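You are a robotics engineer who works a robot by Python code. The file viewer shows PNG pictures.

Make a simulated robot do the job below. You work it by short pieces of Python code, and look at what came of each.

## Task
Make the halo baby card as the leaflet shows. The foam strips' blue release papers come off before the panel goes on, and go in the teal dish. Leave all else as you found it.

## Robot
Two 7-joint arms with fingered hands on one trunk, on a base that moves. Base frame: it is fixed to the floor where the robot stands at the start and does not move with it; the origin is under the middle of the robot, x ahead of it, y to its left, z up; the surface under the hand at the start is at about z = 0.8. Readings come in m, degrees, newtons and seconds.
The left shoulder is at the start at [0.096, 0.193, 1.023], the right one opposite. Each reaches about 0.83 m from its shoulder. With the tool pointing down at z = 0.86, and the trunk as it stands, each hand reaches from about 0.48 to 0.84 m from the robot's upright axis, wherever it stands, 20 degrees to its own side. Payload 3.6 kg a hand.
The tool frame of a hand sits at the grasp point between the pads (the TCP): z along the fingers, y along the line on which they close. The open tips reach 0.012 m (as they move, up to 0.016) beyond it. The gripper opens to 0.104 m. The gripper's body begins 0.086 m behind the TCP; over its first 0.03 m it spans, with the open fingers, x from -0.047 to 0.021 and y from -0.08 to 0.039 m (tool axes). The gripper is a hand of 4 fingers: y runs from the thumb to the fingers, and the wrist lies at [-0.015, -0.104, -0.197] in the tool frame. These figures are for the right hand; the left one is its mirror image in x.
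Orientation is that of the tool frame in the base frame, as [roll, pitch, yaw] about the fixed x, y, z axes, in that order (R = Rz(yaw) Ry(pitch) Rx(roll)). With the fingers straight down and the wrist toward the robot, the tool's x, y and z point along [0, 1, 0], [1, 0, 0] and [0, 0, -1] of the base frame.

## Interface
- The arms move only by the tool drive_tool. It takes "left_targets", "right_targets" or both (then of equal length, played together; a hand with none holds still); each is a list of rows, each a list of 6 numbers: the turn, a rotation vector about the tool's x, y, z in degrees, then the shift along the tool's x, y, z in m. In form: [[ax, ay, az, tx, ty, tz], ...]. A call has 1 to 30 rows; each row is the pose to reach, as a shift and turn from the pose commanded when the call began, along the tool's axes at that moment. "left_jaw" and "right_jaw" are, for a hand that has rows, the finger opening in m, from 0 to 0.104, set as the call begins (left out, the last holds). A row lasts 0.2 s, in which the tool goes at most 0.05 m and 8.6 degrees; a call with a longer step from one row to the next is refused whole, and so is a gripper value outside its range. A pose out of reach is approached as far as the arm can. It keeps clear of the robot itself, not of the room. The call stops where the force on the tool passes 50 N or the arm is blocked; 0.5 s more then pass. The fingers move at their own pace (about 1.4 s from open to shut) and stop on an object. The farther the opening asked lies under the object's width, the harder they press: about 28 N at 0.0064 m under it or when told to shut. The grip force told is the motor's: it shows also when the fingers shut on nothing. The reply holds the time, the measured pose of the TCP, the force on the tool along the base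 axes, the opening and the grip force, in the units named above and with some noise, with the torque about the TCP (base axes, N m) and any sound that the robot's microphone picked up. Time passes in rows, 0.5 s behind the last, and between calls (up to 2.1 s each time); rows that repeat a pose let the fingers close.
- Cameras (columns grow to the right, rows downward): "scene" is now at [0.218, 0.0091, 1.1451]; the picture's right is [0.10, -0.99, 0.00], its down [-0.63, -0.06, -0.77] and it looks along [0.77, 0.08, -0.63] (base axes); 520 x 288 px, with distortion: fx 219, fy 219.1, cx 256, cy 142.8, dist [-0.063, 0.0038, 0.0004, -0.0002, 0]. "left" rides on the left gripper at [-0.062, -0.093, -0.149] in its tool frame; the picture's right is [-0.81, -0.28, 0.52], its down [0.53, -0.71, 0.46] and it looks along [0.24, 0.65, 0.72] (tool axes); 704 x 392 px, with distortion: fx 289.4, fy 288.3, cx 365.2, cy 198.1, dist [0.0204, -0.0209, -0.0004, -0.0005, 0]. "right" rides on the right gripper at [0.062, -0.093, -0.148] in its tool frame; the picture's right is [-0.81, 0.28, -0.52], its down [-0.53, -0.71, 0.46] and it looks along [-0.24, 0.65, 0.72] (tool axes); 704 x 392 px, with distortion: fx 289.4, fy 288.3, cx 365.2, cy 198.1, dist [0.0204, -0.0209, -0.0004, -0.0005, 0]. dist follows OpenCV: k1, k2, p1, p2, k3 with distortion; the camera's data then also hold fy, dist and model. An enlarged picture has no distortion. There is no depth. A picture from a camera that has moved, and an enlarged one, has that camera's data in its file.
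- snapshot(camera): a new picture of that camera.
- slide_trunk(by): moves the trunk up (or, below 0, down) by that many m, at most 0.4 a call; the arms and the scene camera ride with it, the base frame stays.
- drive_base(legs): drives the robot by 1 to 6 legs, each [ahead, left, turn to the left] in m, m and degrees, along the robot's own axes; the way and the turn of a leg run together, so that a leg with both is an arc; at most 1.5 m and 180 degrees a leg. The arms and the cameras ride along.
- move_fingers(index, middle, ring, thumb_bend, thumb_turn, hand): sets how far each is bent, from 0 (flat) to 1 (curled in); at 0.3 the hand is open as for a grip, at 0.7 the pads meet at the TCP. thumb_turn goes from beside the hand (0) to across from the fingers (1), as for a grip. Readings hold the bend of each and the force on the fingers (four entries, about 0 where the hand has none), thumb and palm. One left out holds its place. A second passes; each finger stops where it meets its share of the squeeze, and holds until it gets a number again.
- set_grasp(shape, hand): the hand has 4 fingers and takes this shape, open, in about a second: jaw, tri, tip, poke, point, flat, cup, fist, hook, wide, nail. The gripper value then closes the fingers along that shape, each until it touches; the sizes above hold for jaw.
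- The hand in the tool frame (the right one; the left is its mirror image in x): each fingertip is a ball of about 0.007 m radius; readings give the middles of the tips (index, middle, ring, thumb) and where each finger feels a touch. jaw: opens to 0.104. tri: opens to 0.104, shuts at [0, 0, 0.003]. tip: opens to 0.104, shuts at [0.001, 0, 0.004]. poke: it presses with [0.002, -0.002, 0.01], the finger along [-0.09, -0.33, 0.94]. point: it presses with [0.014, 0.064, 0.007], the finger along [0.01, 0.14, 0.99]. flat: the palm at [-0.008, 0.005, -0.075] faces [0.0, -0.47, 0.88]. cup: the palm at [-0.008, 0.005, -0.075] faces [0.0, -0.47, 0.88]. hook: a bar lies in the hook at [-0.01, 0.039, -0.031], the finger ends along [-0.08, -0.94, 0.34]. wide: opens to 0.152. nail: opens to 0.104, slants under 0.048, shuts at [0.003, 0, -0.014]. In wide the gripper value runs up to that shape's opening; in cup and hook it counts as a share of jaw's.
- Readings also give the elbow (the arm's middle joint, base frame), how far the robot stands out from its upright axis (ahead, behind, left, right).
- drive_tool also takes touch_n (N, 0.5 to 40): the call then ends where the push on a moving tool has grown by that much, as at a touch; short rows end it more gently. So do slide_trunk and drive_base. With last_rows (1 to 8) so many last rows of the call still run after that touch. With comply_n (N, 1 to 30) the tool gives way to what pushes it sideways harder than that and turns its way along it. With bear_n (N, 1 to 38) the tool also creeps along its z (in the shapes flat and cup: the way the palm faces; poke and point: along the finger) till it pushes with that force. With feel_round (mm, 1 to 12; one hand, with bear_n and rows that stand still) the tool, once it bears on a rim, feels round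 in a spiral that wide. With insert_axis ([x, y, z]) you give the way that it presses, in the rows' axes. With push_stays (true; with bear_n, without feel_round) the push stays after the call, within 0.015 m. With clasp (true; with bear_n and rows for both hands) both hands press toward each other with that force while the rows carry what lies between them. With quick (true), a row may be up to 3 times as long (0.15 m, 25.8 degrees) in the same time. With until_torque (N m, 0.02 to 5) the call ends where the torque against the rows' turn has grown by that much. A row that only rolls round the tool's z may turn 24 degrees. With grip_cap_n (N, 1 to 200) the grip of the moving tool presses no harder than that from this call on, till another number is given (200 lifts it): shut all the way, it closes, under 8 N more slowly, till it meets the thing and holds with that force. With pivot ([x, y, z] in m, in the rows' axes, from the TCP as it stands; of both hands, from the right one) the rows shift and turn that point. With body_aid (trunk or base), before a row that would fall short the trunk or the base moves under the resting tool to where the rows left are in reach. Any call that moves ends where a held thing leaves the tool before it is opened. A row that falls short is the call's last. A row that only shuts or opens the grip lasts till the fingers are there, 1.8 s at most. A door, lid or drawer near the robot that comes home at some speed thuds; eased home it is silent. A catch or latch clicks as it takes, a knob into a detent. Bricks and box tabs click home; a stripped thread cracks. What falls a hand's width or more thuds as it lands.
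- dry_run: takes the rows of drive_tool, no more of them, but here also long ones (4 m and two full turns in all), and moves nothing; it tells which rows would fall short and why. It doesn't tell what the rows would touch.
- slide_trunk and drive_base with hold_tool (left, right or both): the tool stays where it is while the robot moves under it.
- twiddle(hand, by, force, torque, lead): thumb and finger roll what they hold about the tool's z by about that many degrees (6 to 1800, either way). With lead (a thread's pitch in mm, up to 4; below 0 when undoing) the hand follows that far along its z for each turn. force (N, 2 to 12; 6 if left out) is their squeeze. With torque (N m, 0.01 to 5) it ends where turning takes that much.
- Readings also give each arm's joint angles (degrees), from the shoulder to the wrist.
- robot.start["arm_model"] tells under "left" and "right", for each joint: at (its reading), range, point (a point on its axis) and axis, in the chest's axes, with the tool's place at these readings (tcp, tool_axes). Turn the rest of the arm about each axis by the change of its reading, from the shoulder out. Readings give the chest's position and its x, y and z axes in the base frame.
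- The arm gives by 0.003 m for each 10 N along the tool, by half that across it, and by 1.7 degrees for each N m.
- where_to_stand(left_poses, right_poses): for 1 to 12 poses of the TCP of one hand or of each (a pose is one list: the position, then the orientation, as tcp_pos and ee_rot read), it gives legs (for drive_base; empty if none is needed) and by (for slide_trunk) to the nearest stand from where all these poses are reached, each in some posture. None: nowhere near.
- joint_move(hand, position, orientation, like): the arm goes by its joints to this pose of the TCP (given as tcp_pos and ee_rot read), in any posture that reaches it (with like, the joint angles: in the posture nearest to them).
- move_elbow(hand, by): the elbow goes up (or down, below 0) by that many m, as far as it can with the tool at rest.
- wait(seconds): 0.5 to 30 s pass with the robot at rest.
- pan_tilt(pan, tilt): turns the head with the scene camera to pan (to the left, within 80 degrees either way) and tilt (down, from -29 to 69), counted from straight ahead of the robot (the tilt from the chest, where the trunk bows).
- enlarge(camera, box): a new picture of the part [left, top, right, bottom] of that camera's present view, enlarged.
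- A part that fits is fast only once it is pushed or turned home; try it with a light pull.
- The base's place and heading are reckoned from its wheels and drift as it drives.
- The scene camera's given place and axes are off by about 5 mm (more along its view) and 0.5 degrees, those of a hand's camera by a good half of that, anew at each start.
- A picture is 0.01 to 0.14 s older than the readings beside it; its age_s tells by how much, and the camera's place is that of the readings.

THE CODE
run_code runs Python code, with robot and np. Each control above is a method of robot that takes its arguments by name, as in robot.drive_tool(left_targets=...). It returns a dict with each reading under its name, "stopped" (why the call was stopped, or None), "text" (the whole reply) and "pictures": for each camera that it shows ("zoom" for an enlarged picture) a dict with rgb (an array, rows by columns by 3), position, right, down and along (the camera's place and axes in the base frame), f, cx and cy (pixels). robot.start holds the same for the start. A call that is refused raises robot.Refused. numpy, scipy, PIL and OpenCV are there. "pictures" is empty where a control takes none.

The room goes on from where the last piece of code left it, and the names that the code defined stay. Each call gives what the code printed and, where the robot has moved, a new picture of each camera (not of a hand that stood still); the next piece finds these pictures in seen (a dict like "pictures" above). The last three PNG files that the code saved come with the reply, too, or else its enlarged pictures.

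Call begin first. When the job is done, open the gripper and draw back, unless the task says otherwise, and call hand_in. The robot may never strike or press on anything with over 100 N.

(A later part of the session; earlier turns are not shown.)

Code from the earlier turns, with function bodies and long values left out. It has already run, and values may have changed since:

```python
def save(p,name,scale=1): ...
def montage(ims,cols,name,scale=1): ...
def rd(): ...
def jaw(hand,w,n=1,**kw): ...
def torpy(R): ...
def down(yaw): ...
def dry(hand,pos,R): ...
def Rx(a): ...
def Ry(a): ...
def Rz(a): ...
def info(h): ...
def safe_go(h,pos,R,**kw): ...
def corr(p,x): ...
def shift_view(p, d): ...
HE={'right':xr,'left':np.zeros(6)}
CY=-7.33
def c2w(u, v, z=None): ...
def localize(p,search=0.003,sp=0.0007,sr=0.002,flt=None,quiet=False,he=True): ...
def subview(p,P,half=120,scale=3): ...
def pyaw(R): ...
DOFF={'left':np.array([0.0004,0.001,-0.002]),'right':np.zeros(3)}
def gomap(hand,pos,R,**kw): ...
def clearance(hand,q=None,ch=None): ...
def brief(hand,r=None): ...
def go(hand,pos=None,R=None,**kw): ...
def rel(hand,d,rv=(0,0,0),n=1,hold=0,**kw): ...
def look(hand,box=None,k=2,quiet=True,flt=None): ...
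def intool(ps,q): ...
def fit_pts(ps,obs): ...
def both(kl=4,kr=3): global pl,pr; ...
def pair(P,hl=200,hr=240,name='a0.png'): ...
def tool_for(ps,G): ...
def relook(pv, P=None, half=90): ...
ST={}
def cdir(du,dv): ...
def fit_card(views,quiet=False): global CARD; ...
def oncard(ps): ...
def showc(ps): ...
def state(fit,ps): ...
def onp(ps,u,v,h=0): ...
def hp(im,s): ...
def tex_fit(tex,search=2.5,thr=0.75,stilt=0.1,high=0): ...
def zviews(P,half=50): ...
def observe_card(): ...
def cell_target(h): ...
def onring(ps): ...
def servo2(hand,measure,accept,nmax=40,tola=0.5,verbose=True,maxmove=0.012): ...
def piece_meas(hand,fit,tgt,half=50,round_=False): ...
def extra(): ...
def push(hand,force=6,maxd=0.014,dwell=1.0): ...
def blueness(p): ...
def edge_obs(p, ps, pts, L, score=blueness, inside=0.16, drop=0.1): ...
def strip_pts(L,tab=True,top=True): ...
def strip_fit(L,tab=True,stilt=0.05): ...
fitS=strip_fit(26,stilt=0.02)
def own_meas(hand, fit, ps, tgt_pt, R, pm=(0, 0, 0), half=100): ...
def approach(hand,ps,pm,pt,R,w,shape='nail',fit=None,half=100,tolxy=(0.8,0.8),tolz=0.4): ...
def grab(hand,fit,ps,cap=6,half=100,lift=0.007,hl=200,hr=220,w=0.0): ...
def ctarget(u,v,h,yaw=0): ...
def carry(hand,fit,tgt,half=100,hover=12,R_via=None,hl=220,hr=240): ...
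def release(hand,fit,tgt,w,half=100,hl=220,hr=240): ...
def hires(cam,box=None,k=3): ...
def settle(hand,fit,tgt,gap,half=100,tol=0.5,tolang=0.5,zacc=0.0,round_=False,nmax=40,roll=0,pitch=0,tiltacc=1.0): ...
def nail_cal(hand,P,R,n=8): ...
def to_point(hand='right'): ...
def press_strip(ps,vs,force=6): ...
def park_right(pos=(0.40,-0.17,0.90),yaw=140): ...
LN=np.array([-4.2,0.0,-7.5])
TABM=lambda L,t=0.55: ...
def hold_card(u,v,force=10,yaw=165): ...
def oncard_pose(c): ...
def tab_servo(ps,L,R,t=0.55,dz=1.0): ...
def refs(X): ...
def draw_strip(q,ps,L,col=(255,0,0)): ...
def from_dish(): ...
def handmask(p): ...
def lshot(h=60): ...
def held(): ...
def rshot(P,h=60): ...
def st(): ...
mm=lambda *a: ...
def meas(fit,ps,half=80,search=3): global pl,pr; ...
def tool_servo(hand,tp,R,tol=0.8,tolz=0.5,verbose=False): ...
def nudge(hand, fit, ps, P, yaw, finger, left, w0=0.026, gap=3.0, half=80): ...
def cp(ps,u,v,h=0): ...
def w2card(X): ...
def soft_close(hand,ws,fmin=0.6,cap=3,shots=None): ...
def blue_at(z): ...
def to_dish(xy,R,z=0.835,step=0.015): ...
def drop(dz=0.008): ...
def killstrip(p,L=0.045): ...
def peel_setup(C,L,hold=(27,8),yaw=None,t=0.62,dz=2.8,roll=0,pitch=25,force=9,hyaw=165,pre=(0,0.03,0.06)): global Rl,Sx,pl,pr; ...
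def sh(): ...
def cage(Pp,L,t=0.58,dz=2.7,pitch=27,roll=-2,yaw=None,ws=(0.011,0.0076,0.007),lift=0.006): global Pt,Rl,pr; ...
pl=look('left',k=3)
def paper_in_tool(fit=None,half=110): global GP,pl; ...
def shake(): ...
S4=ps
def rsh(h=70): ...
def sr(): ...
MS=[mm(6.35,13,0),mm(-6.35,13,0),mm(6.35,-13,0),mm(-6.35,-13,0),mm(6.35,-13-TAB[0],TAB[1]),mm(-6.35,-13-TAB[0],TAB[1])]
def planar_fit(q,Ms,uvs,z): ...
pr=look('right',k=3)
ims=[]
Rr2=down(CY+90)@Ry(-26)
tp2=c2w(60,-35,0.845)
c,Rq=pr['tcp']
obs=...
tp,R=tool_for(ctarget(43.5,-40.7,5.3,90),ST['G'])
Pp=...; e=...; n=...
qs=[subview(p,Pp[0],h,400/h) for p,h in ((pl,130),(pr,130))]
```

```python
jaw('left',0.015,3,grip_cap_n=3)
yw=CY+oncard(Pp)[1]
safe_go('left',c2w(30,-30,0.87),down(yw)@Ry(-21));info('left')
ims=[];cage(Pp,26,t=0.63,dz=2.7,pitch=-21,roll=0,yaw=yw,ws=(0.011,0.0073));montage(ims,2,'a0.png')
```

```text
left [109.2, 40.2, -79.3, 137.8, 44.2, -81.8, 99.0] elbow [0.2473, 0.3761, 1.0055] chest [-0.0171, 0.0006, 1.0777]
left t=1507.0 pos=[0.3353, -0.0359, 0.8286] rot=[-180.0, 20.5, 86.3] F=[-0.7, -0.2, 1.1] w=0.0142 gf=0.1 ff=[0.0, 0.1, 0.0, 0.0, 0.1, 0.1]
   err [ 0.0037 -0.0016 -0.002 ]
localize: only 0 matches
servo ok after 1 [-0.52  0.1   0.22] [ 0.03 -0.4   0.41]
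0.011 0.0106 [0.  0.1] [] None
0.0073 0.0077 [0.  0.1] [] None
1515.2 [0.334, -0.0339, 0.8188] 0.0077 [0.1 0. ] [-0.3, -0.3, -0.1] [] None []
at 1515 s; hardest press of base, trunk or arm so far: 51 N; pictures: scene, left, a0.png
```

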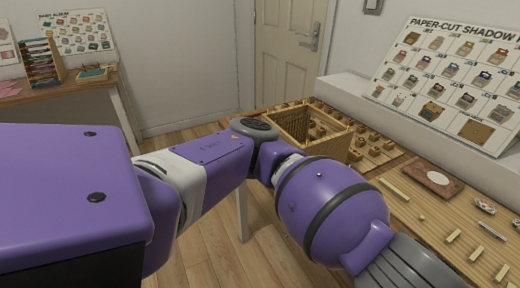

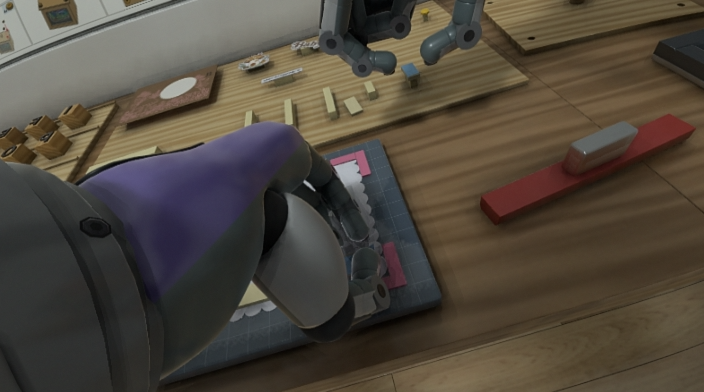

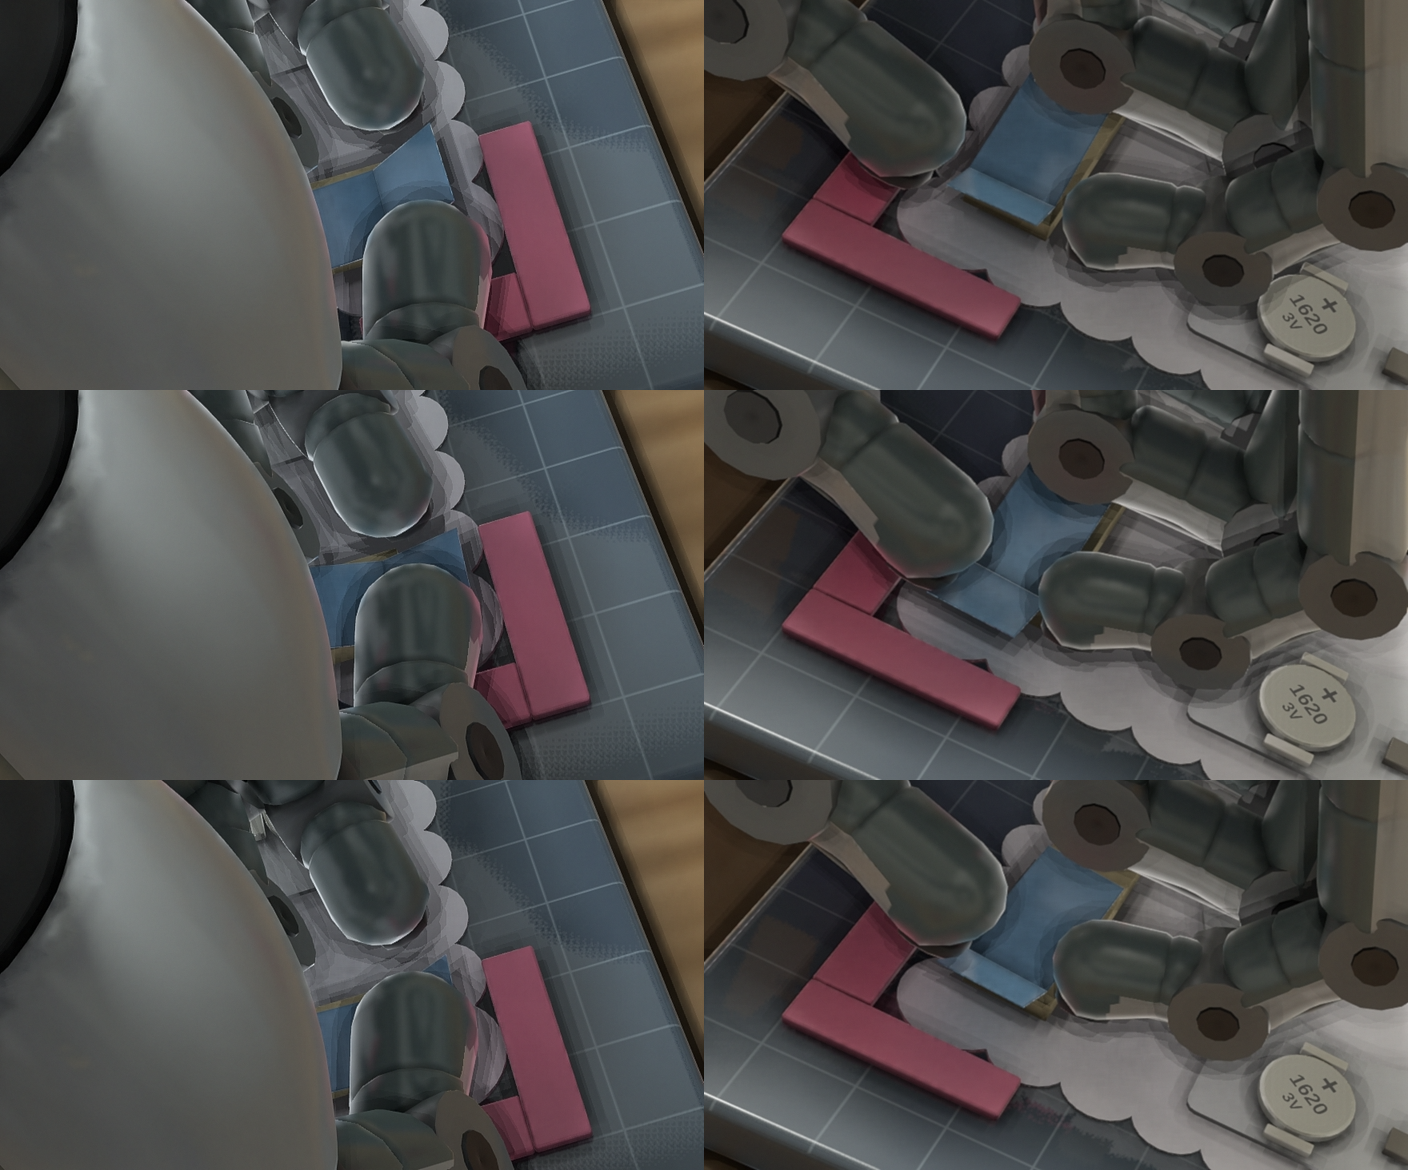

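```python
_look=look
def look(hand,box=None,k=2,quiet=True,flt=None):
    for it in range(3):
        q=_look(hand,box,k,quiet,flt)
        if 'obs' in q: return q
        rd();k=3
    p=hires(hand,box or {'left':[300,0,704,392],'right':[0,0,404,392]}[hand],3)
    q=corr(p,HE[hand]);q['mask']=handmask(q);q=shift_view(q,np.r_[DOFF[hand],0,0,0])
    return localize(q,search=0.005,sp=0.002,quiet=False,he=False,flt=flt)
jaw('left',0.015,5);rel('left',cdir(-8,0)+[0,0,0.02],n=5)
pr=look('right',k=3);pl=look('left',k=3,quiet=False)
P0=Pp
for s_ in (3,1.5): Pp,n,e=strip_fit(26,True,0.01)([relook(pr,Pp[0],50)],Pp,s_)
o=np.array(pr['position']);Pp=(o+(Pp[0]-o)*(P0[0][2]-o[2])/(Pp[0][2]-o[2]),Rz(pyaw(Pp[1])-90));print(showc(Pp),n,e)
qs=[subview(p,Pp[0],h,400/h) for p,h in ((pl,160),(pr,130))]
for q in qs: draw_strip(q,Pp,26)
montage(qs,2,'a0.png')
```

```text
loc left 30 inl 30 med px 0.15 d [-0.72 -0.35 -0.18  0.24  0.41  1.73]
on card [ 42.44 -41.62   4.22] yaw 87.72 tilt [-0.  0.] 37 0.06111582807840513
at 1518 s; hardest press of base, trunk or arm so far: 51 N; pictures: scene, left, a0.png
```

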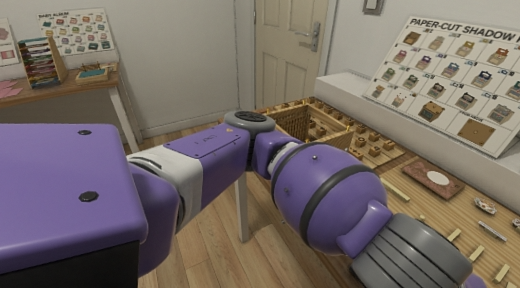

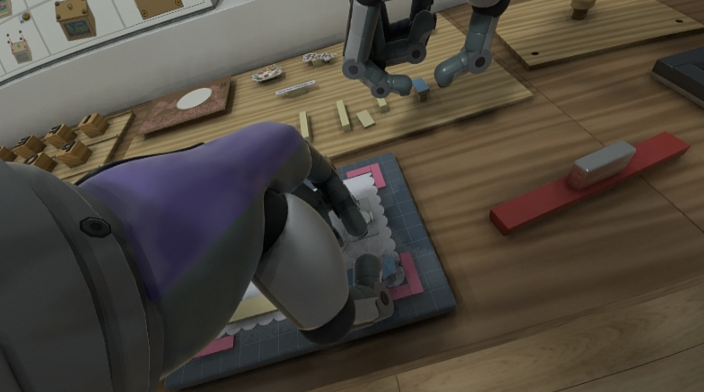

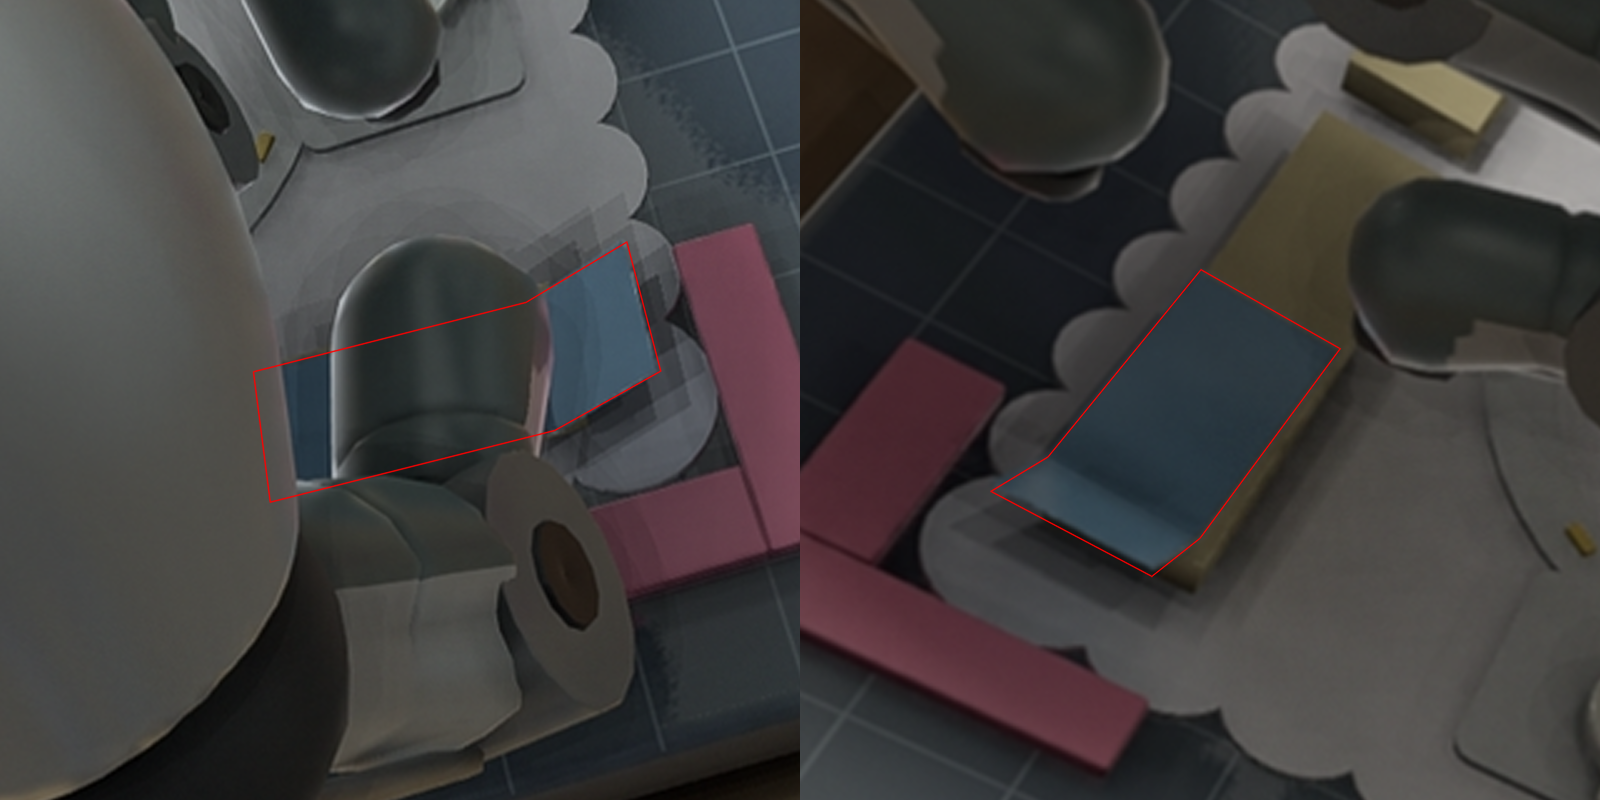

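```python
yw=CY+oncard(Pp)[1]
ims=[];cage(Pp,26,t=0.62,dz=3.5,pitch=-22,roll=0,yaw=yw,ws=(0.0105,0.0073,0.0066));montage(ims,2,'a0.png')
```

```text
left t=1518.8 pos=[0.3268, -0.0355, 0.831] rot=[-179.7, 21.9, 80.3] F=[0.9, 0.7, 0.3] w=0.0139 gf=0.1 ff=[0.1, 0.0, 0.0, 0.0, 0.0, 0.0]
   err [-0.003   0.0001  0.0015]
localize: only 0 matches
localize: only 1 matches
localize: only 1 matches
loc left 9 inl 9 med px 0.14 d [-2.05 -0.74 -1.52  0.03  0.14 -0.33]
localize: only 0 matches
localize: only 0 matches
localize: only 0 matches
loc left 12 inl 12 med px 0.16 d [-2.56  0.24 -1.23  0.03  0.3   0.47]
localize: only 3 matches
servo ok after 6 [-0.38  0.12  0.31] [-0.31 -0.12  0.01]
0.0105 0.0102 [0. 0.] [] None
0.0073 0.0078 [0. 0.] [] stopped in row 5 (left hand): the held thing left the tool; the commanded pose is now the measured one
0.0066 0.008 [0.1 0. ] [] None
1534.7 [0.3301, -0.0349, 0.8173] 0.008 [0.1 0. ] [1.2, 0.6, -0.4] [] None []
at 1535 s; hardest press of base, trunk or arm so far: 51 N; pictures: scene, left, a0.png
```

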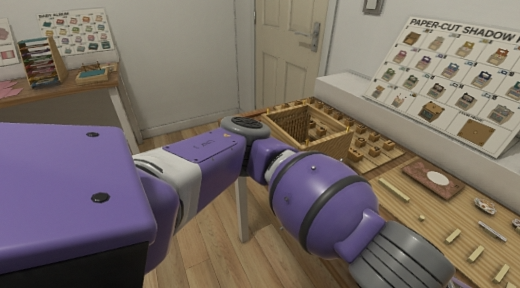

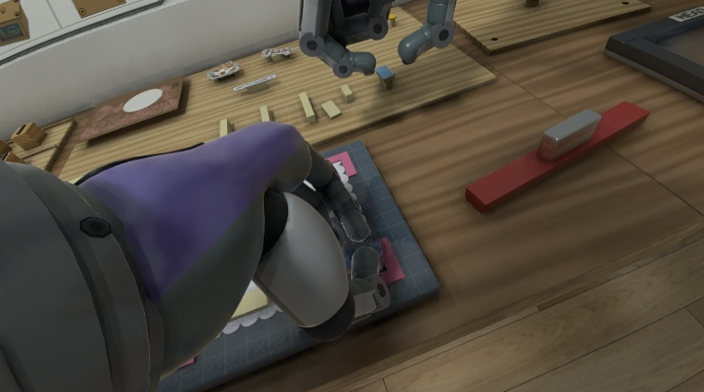

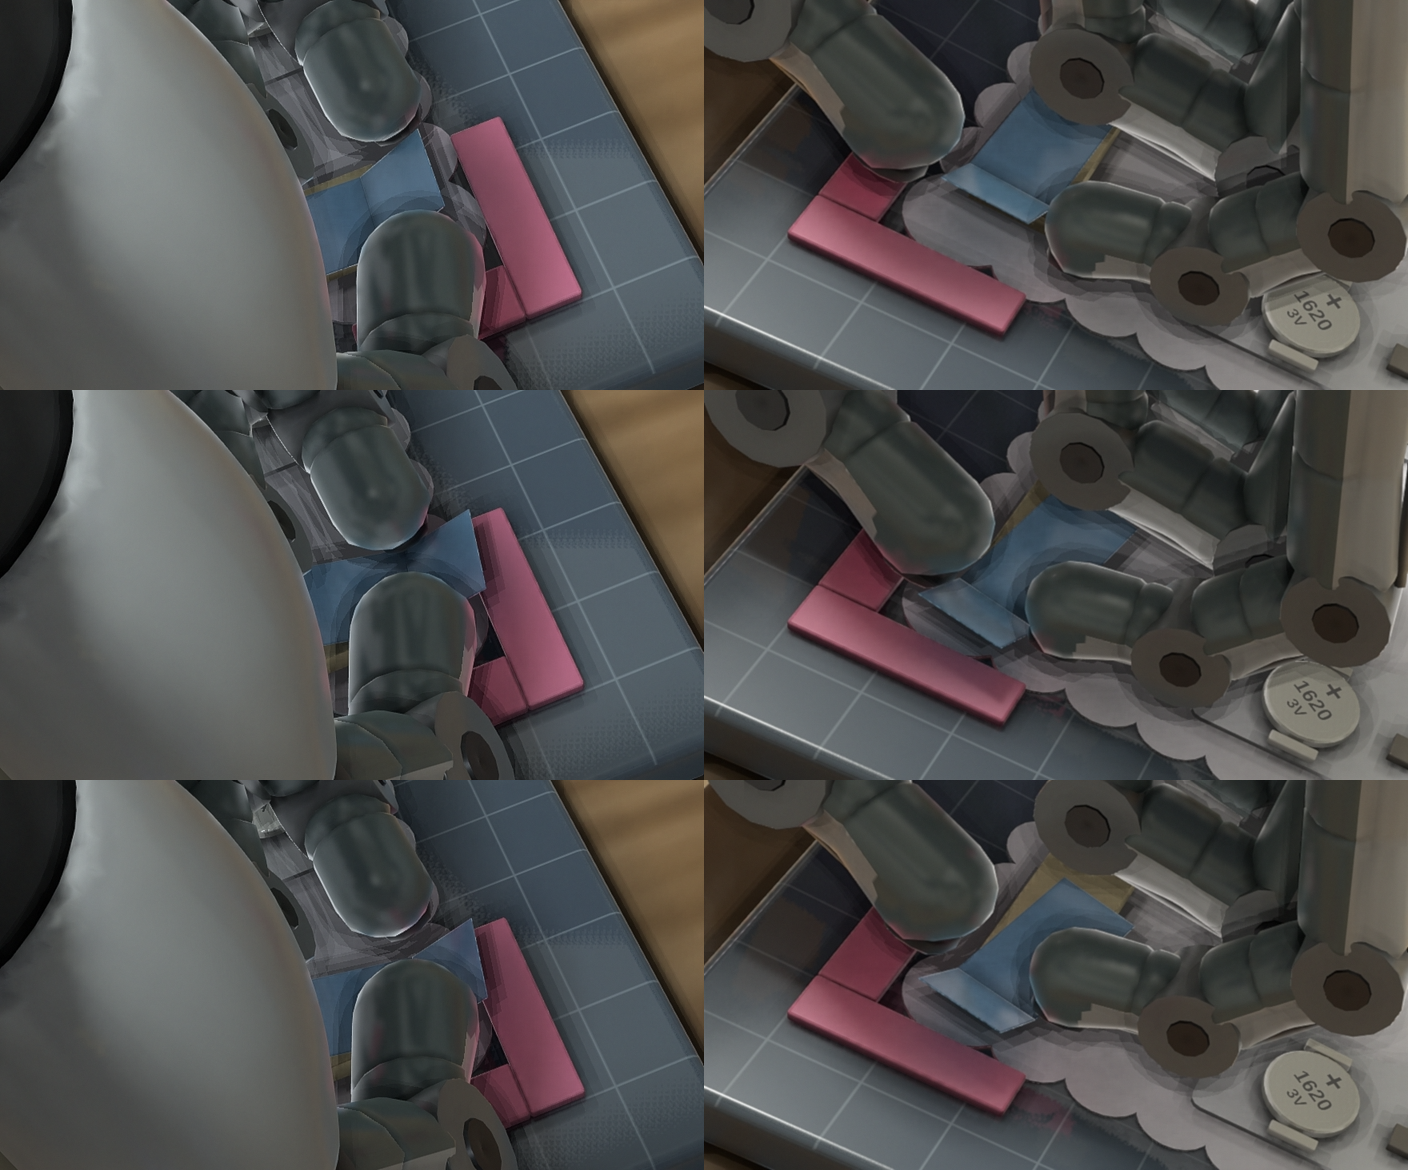

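```python
def look(hand,box=None,k=2,quiet=True,flt=None):
    for it in range(3):
        p=hires(hand,box or {'left':[300,0,704,392],'right':[0,0,404,392]}[hand],k)
        q=corr(p,HE[hand]);q['mask']=handmask(q);q=shift_view(q,np.r_[DOFF[hand],0,0,0])
        q2=localize(q,search=0.003 if it==0 else 0.005,sp=0.0015,quiet=quiet,he=False,flt=flt)
        if 'obs' in q2 and len(q2['obs'])>=6: return q2
        k=3
    print('weak localisation',hand);return q2
jaw('left',0.015,5);rel('left',cdir(-8,0)+[0,0,0.02],n=5)
pr=look('right',k=3);pl=look('left',k=3,quiet=False)
def refit_flat(Pp,L,views,ss=(4,3,1.5)):
    z=Pp[0][2]
    for s_ in ss: Pp,n,e=strip_fit(L,True,0.01)([relook(v,Pp[0],55) for v in views],Pp,s_)
    if len(views)==1:
        o=np.array(views[0]['position']);Pp=(o+(Pp[0]-o)*(z-o[2])/(Pp[0][2]-o[2]),Rz(pyaw(Pp[1])-90))
    print(showc(Pp),n,e);return Pp
Pp=refit_flat(ctarget(47,-40,4.2,80),26,[pr])
qs=[subview(p,Pp[0],h,400/h) for p,h in ((pl,160),(pr,130))]
for q in qs: draw_strip(q,Pp,26)
montage(qs,2,'a0.png')
Rl=down(CY+oncard(Pp)[1])@Ry(-29)@Rx(-2);print(dry('left',onp(Pp,*TABM(26,0.6))-Rl@(LN+[0,0,-2.9])/1000,Rl))
```

```text
loc left 13 inl 13 med px 0.12 d [-0.3  -0.8  -0.54 -0.13 -0.24 -0.23]
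on card [ 48.62 -39.23   4.2 ] yaw 79.93 tilt [-0.  0.] 34 0.18217491888450132
every row is in reach
left fingertips at the last pose, as now bent (base frame): [[0.345, -0.043, 0.82], [0.334, -0.011, 0.845], [0.336, 0.007, 0.843], [0.315, -0.033, 0.821]]
at 1538 s; hardest press of base, trunk or arm so far: 51 N; pictures: scene, left, a0.png
```

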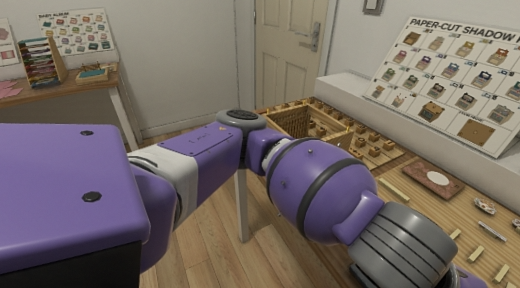

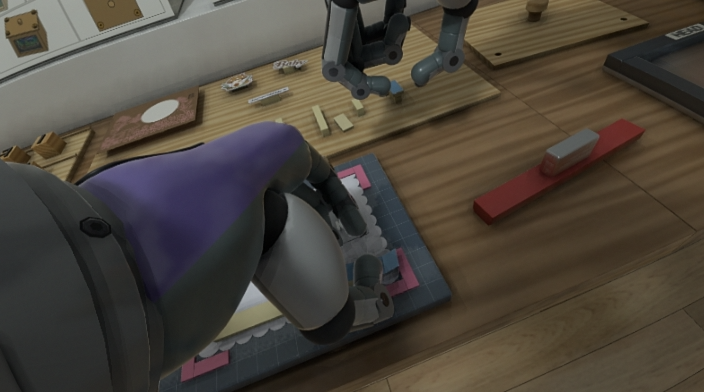

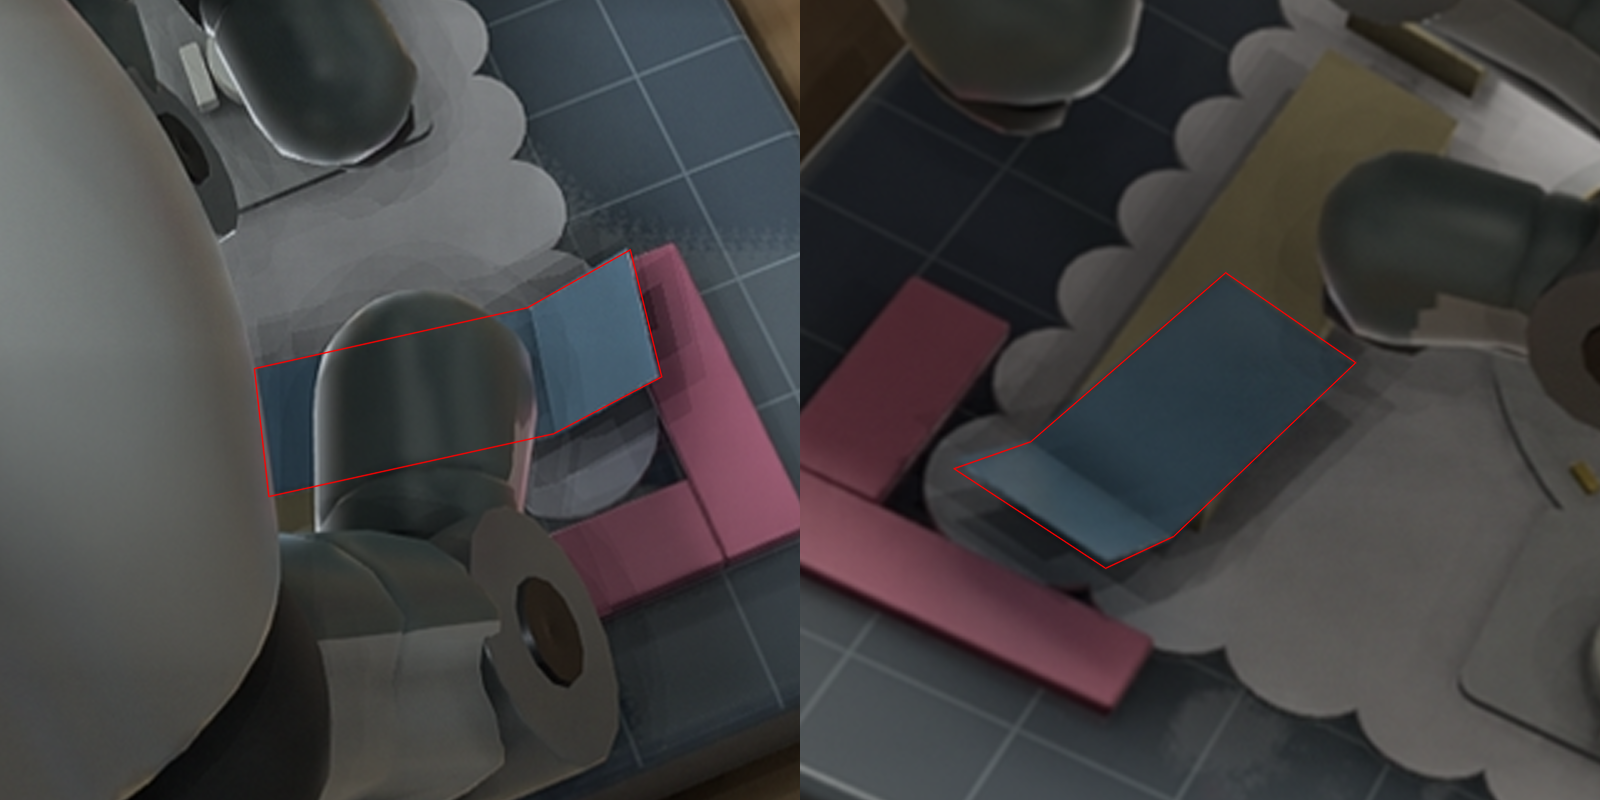

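```python
yw=CY+oncard(Pp)[1]
ims=[];cage(Pp,26,t=0.6,dz=2.9,pitch=-29,roll=-2,yaw=yw,ws=(0.0105,0.0073));montage(ims,2,'a0.png');brief('left')
```

```text
localize: only 0 matches
localize: only 0 matches
localize: only 0 matches
weak localisation left
localize: only 0 matches
localize: only 0 matches
localize: only 0 matches
weak localisation left
localize: only 1 matches
localize: only 0 matches
localize: only 0 matches
weak localisation left
localize: only 1 matches
localize: only 0 matches
localize: only 0 matches
weak localisation left
localize: only 1 matches
localize: only 1 matches
localize: only 1 matches
weak localisation left
localize: only 1 matches
localize: only 0 matches
localize: only 0 matches
weak localisation left
localize: only 0 matches
localize: only 1 matches
localize: only 0 matches
weak localisation left
localize: only 2 matches
localize: only 0 matches
localize: only 0 matches
weak localisation left
localize: only 1 matches
localize: only 0 matches
localize: only 0 matches
weak localisation left
localize: only 1 matches
localize: only 1 matches
localize: only 1 matches
weak localisation left
localize: only 0 matches
localize: only 0 matches
localize: only 0 matches
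weak localisation left
localize: only 0 matches
localize: only 0 matches
localize: only 0 matches
weak localisation left
localize: only 1 matches
localize: only 2 matches
localize: only 2 matches
weak localisation left
localize: only 2 matches
localize: only 1 matches
localize: only 1 matches
weak localisation left
localize: only 1 matches
localize: only 1 matches
localize: only 1 matches
weak localisation left
localize: only 1 matches
localize: only 0 matches
localize: only 0 matches
weak localisation left
localize: only 1 matches
localize: only 1 matches
localize: only 1 matches
weak localisation left
localize: only 1 matches
localize: only 0 matches
localize: only 0 matches
weak localisation left
localize: only 2 matches
localize: only 0 matches
localize: only 0 matches
weak localisation left
localize: only 2 matches
localize: only 0 matches
localize: only 0 matches
weak localisation left
localize: only 2 matches
localize: only 0 matches
localize: only 0 matches
weak localisation left
localize: only 1 matches
localize: only 0 matches
localize: only 0 matches
weak localisation left
localize: only 2 matches
localize: only 0 matches
localize: only 0 matches
weak localisation left
localize: only 1 matches
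localize: only 1 matches
localize: only 1 matches
weak localisation left
localize: only 1 matches
localize: only 1 matches
localize: only 1 matches
weak localisation left
localize: only 2 matches
localize: only 0 matches
localize: only 0 matches
weak localisation left
localize: only 1 matches
localize: only 1 matches
localize: only 1 matches
weak localisation left
servo ok after 24 [-0.67 -0.19 -0.24] [-0.05  0.13 -0.28]
0.0105 0.0106 [0.1 0.1] [] None
0.0073 0.0087 [1.8 1.5] [' [[-0.0006, 0.0061, -0.0092], -, -, [-0.0052, -0.0056, -0.0094]]'] None
1560.7 [0.3285, -0.0419, 0.8173] 0.0081 [1.9 1.4] [-0.1, 0.5, -0.5] [' [[-0.0018, 0.007, -0.0088], -, -, [-0.0051, -0.0065, -0.0087]]'] None []
left t=1560.7 pos=[0.3285, -0.0419, 0.8173] rot=[178.1, 29.0, 72.4] F=[0.21, 0.06, -0.06] w=0.0081 gf=2.8 ff=[1.9, 0.0, 0.0, 0.0, 1.4, 0.0]
at 1561 s; hardest press of base, trunk or arm so far: 51 N; pictures: scene, left, a0.png
```

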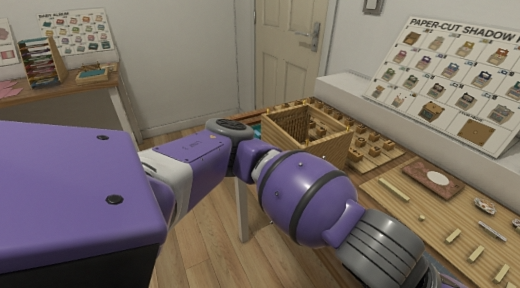

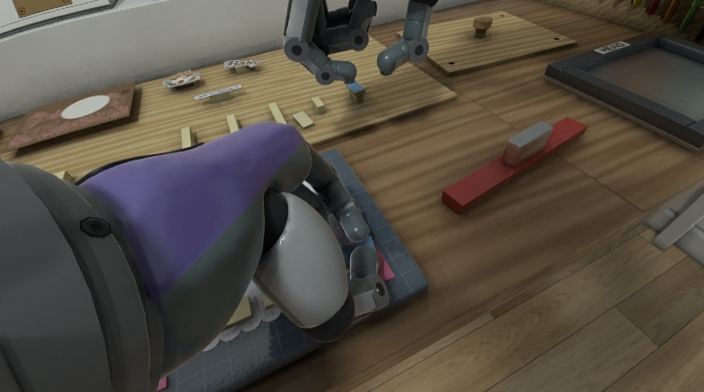

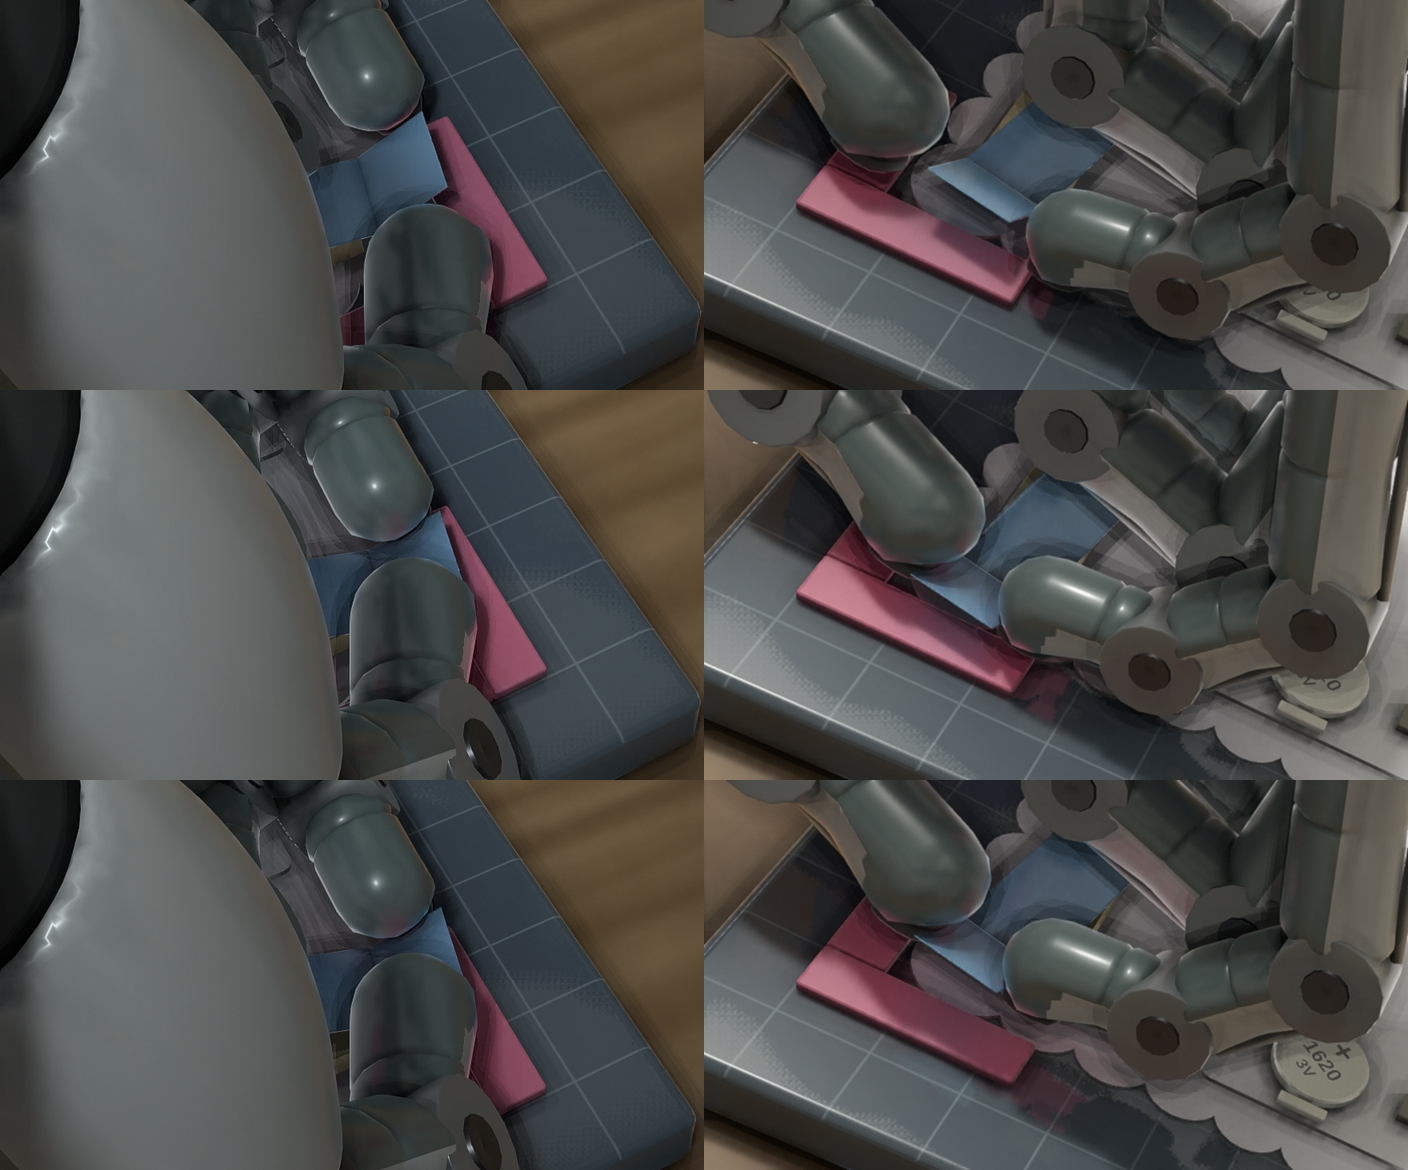

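```python
ims=[];lshot(50)
Rd=down(80)@Ry(5)
rel('left',[0.005,0.01,0.015],n=5)
go('left',c2w(0,-10,0.84),Rd,step=0.01,astep=4);st();lshot(50)
for k in range(2): shake();st();lshot(50)
montage(ims,2,'a0.png')
```

```text
1564.3 [0.3695, 0.0254, 0.8406] 0.0072 [0.7 0.7] [-0.6, 0.2, -0.5] [' [[-0.0008, 0.0053, -0.0088], -, -, [-0.0052, -0.0061, -0.0089]]'] None []
1568.5 [0.3696, 0.0239, 0.8388] 0.0071 [0.7 0.8] [0.2, -0.1, -0.4] [' [[-0.0013, 0.0062, -0.0096], -, -, [-0.0049, -0.0066, -0.0086]]'] None []
1572.6 [0.3721, 0.0215, 0.8409] 0.0068 [0.8 1.2] [-0.7, 0.0, 0.4] [' [[-0.0019, 0.0063, -0.0078], -, -, [-0.0045, -0.0076, -0.0082]]'] None []
at 1573 s; hardest press of base, trunk or arm so far: 51 N; pictures: scene, left, a0.png
```

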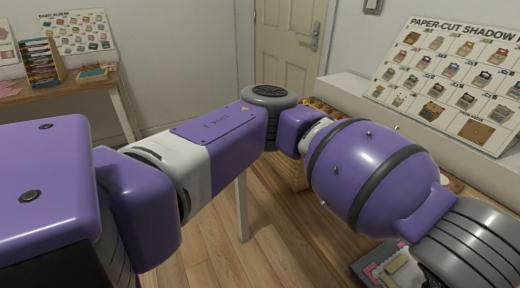

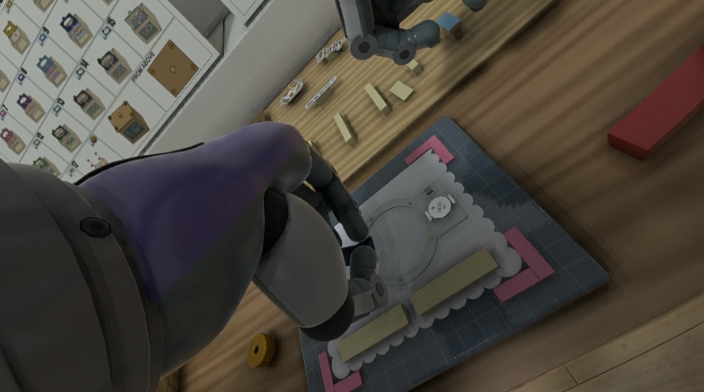

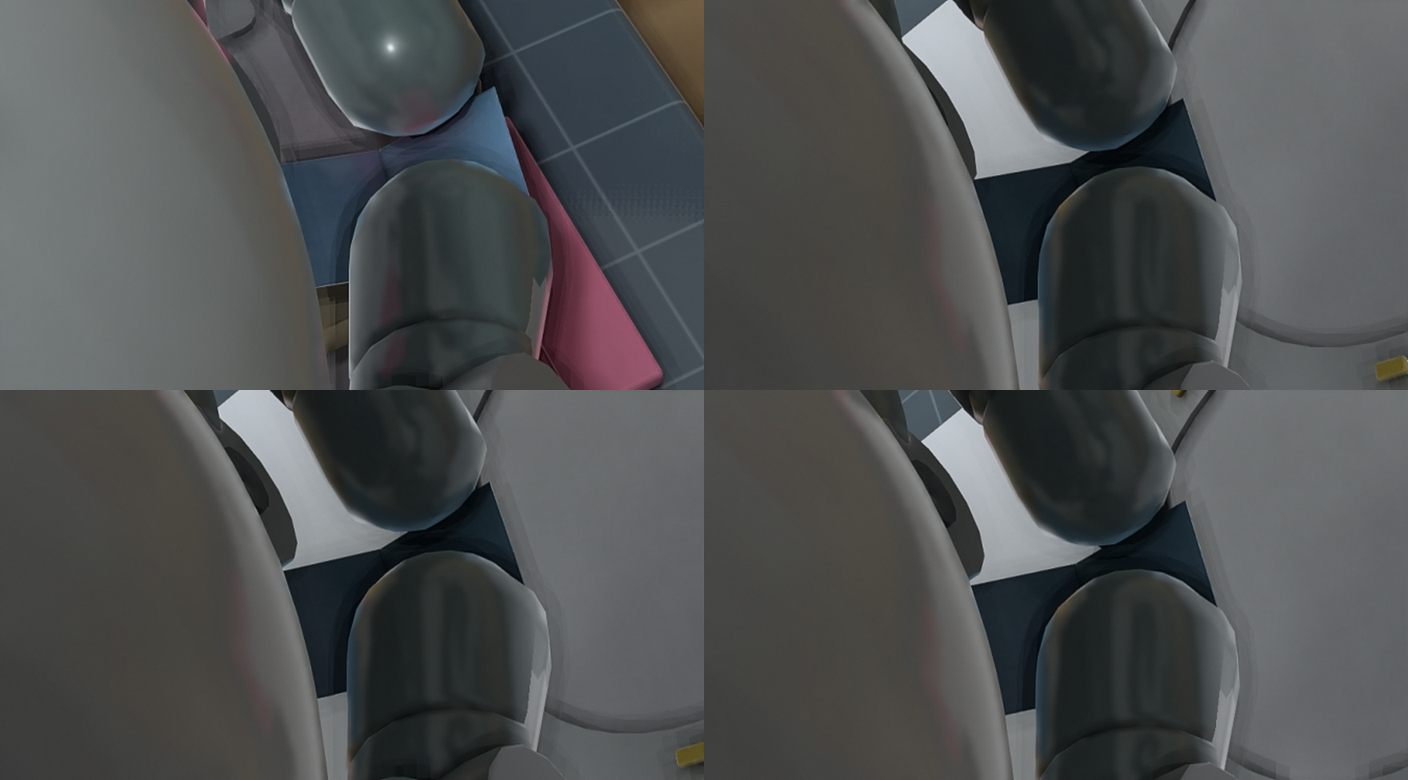

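```python
ims=[];Rd=down(80)@Ry(2)
to_dish((0.408,0.55),Rd,z=0.832)
save(hires('left',[250,100,560,392],3),'a1.png');montage(ims,2,'a0.png',0.6)
```

```text
[0.3888, 0.0427, 0.8991] [0.7 1. ] 0.0068 None
left t=1576.6 pos=[0.4178, 0.1535, 0.9997] rot=[179.9, -2.4, 80.0] F=[0.0, 0.1, -1.3] w=0.0069 gf=1.0 ff=[0.6, 0.1, 0.1, 0.1, 1.0, 0.1]
   err [-0.0022  0.0035 -0.0003]
[0.4178, 0.1535, 0.9997] [0.6 1. ] 0.0069 None
blue 0.0737 0.0481
every row is in reach
[0.4063, 0.5485, 0.9993] [0.7 0.8] 0.0069 None
[0.408, 0.5482, 0.8884] [0.5 0.8] 0.0069 None
left t=1587.2 pos=[0.4069, 0.5526, 0.8335] rot=[179.9, -2.0, 79.7] F=[0.0, -0.2, 0.5] w=0.0069 gf=0.7 ff=[0.6, 0.0, 0.0, 0.0, 0.9, 0.1]
   err [-0.0011  0.0026  0.0015]
[0.4069, 0.5526, 0.8335] [0.6 0.9] 0.0069 None
at 1587 s; hardest press of base, trunk or arm so far: 51 N; pictures: scene, left, a1.png, a0.png
```

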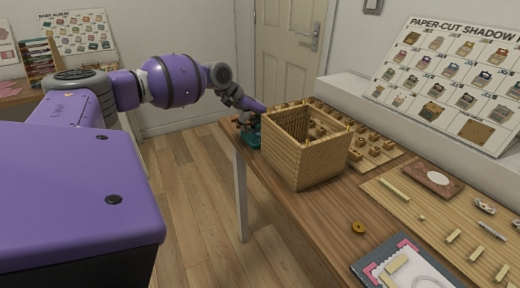

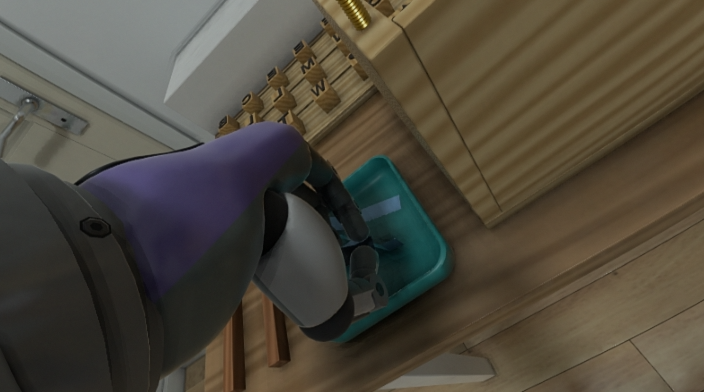

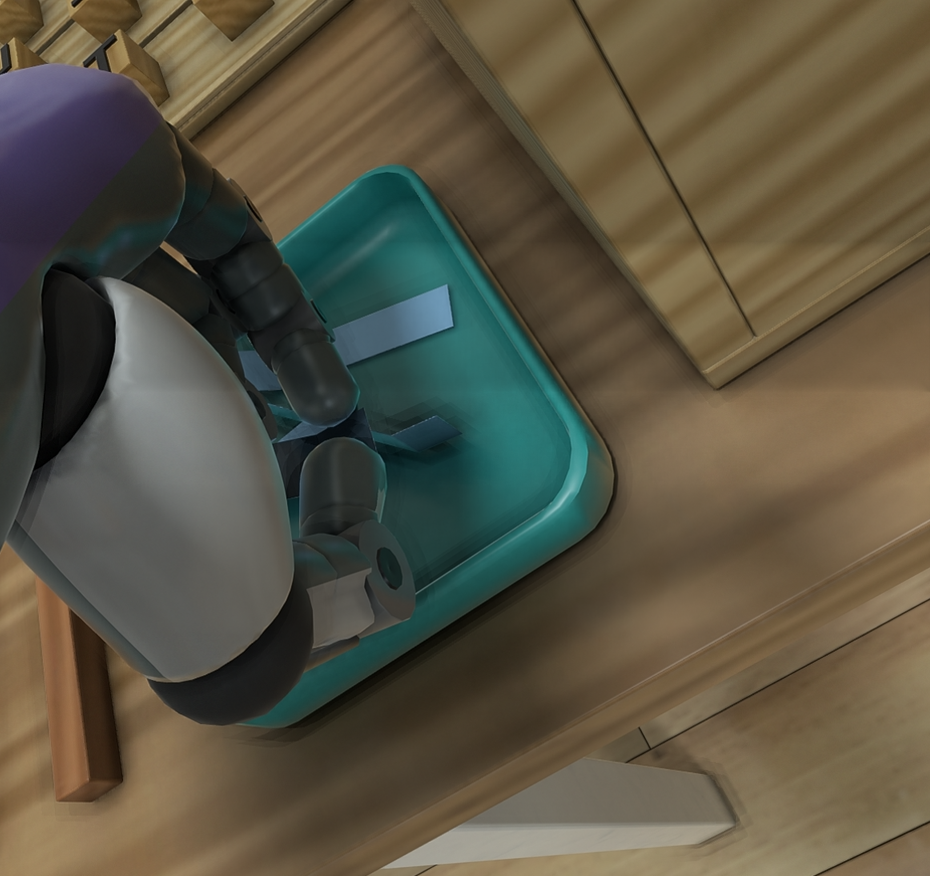

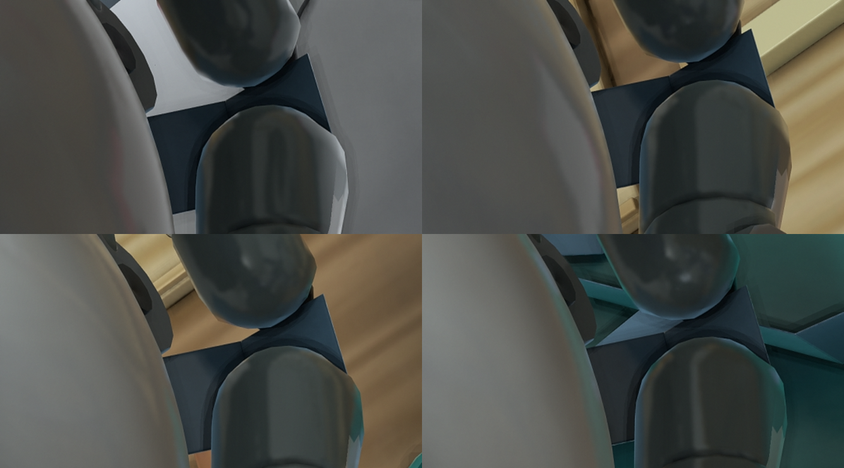

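```python
drop(0.011)
```

```text
left t=1588.6 pos=[0.4073, 0.5513, 0.8226] rot=[180.0, -2.1, 79.8] F=[-0.8, 0.1, -0.1] w=0.0069 gf=0.6 ff=[0.6, 0.0, 0.0, 0.0, 0.7, 0.0]
left t=1590.6 pos=[0.4068, 0.5516, 0.8228] rot=[180.0, -2.1, 79.8] F=[0.04, 0.14, 0.03] w=0.0221 gf=0.1 ff=[0.0, 0.0, 0.1, 0.1, 0.1, 0.0]
at 1593 s; hardest press of base, trunk or arm so far: 51 N; pictures: scene, left, a0.png
```

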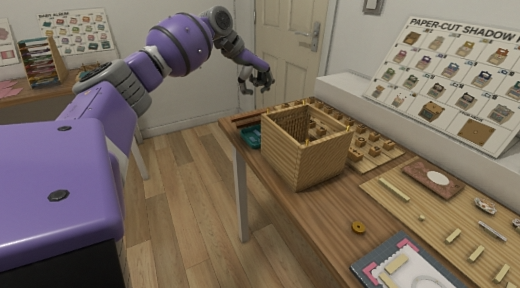

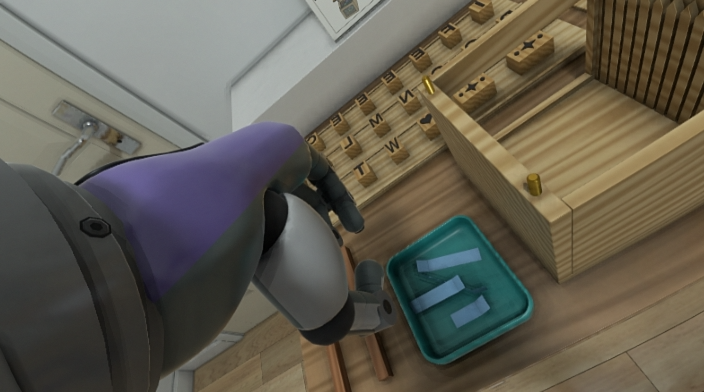

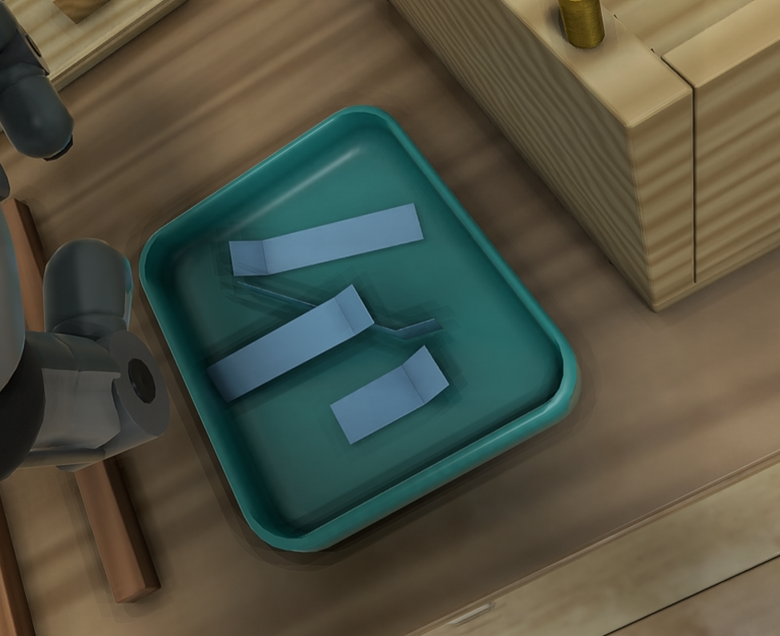

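```python
from_dish()
safe_go('left',[0.47,0.12,0.94],down(45));safe_go('left',[0.50,0.085,0.90],down(45));print(clearance('left'))
jaw('right',0.031,4,grip_cap_n=4)
safe_go('right',[0.505,-0.10,0.86],down(90));info('right')
both(3,3);qs=pair(S4[0],130,150)
```

```text
0.036917456764868295
right [142.8, 35.2, -117.7, 105.9, 61.2, -59.6, 83.1] elbow [0.2578, -0.3525, 1.1488] chest [-0.0191, 0.0001, 1.0845]
at 1605 s; hardest press of base, trunk or arm so far: 51 N; pictures: scene, right, left, a0.png
```

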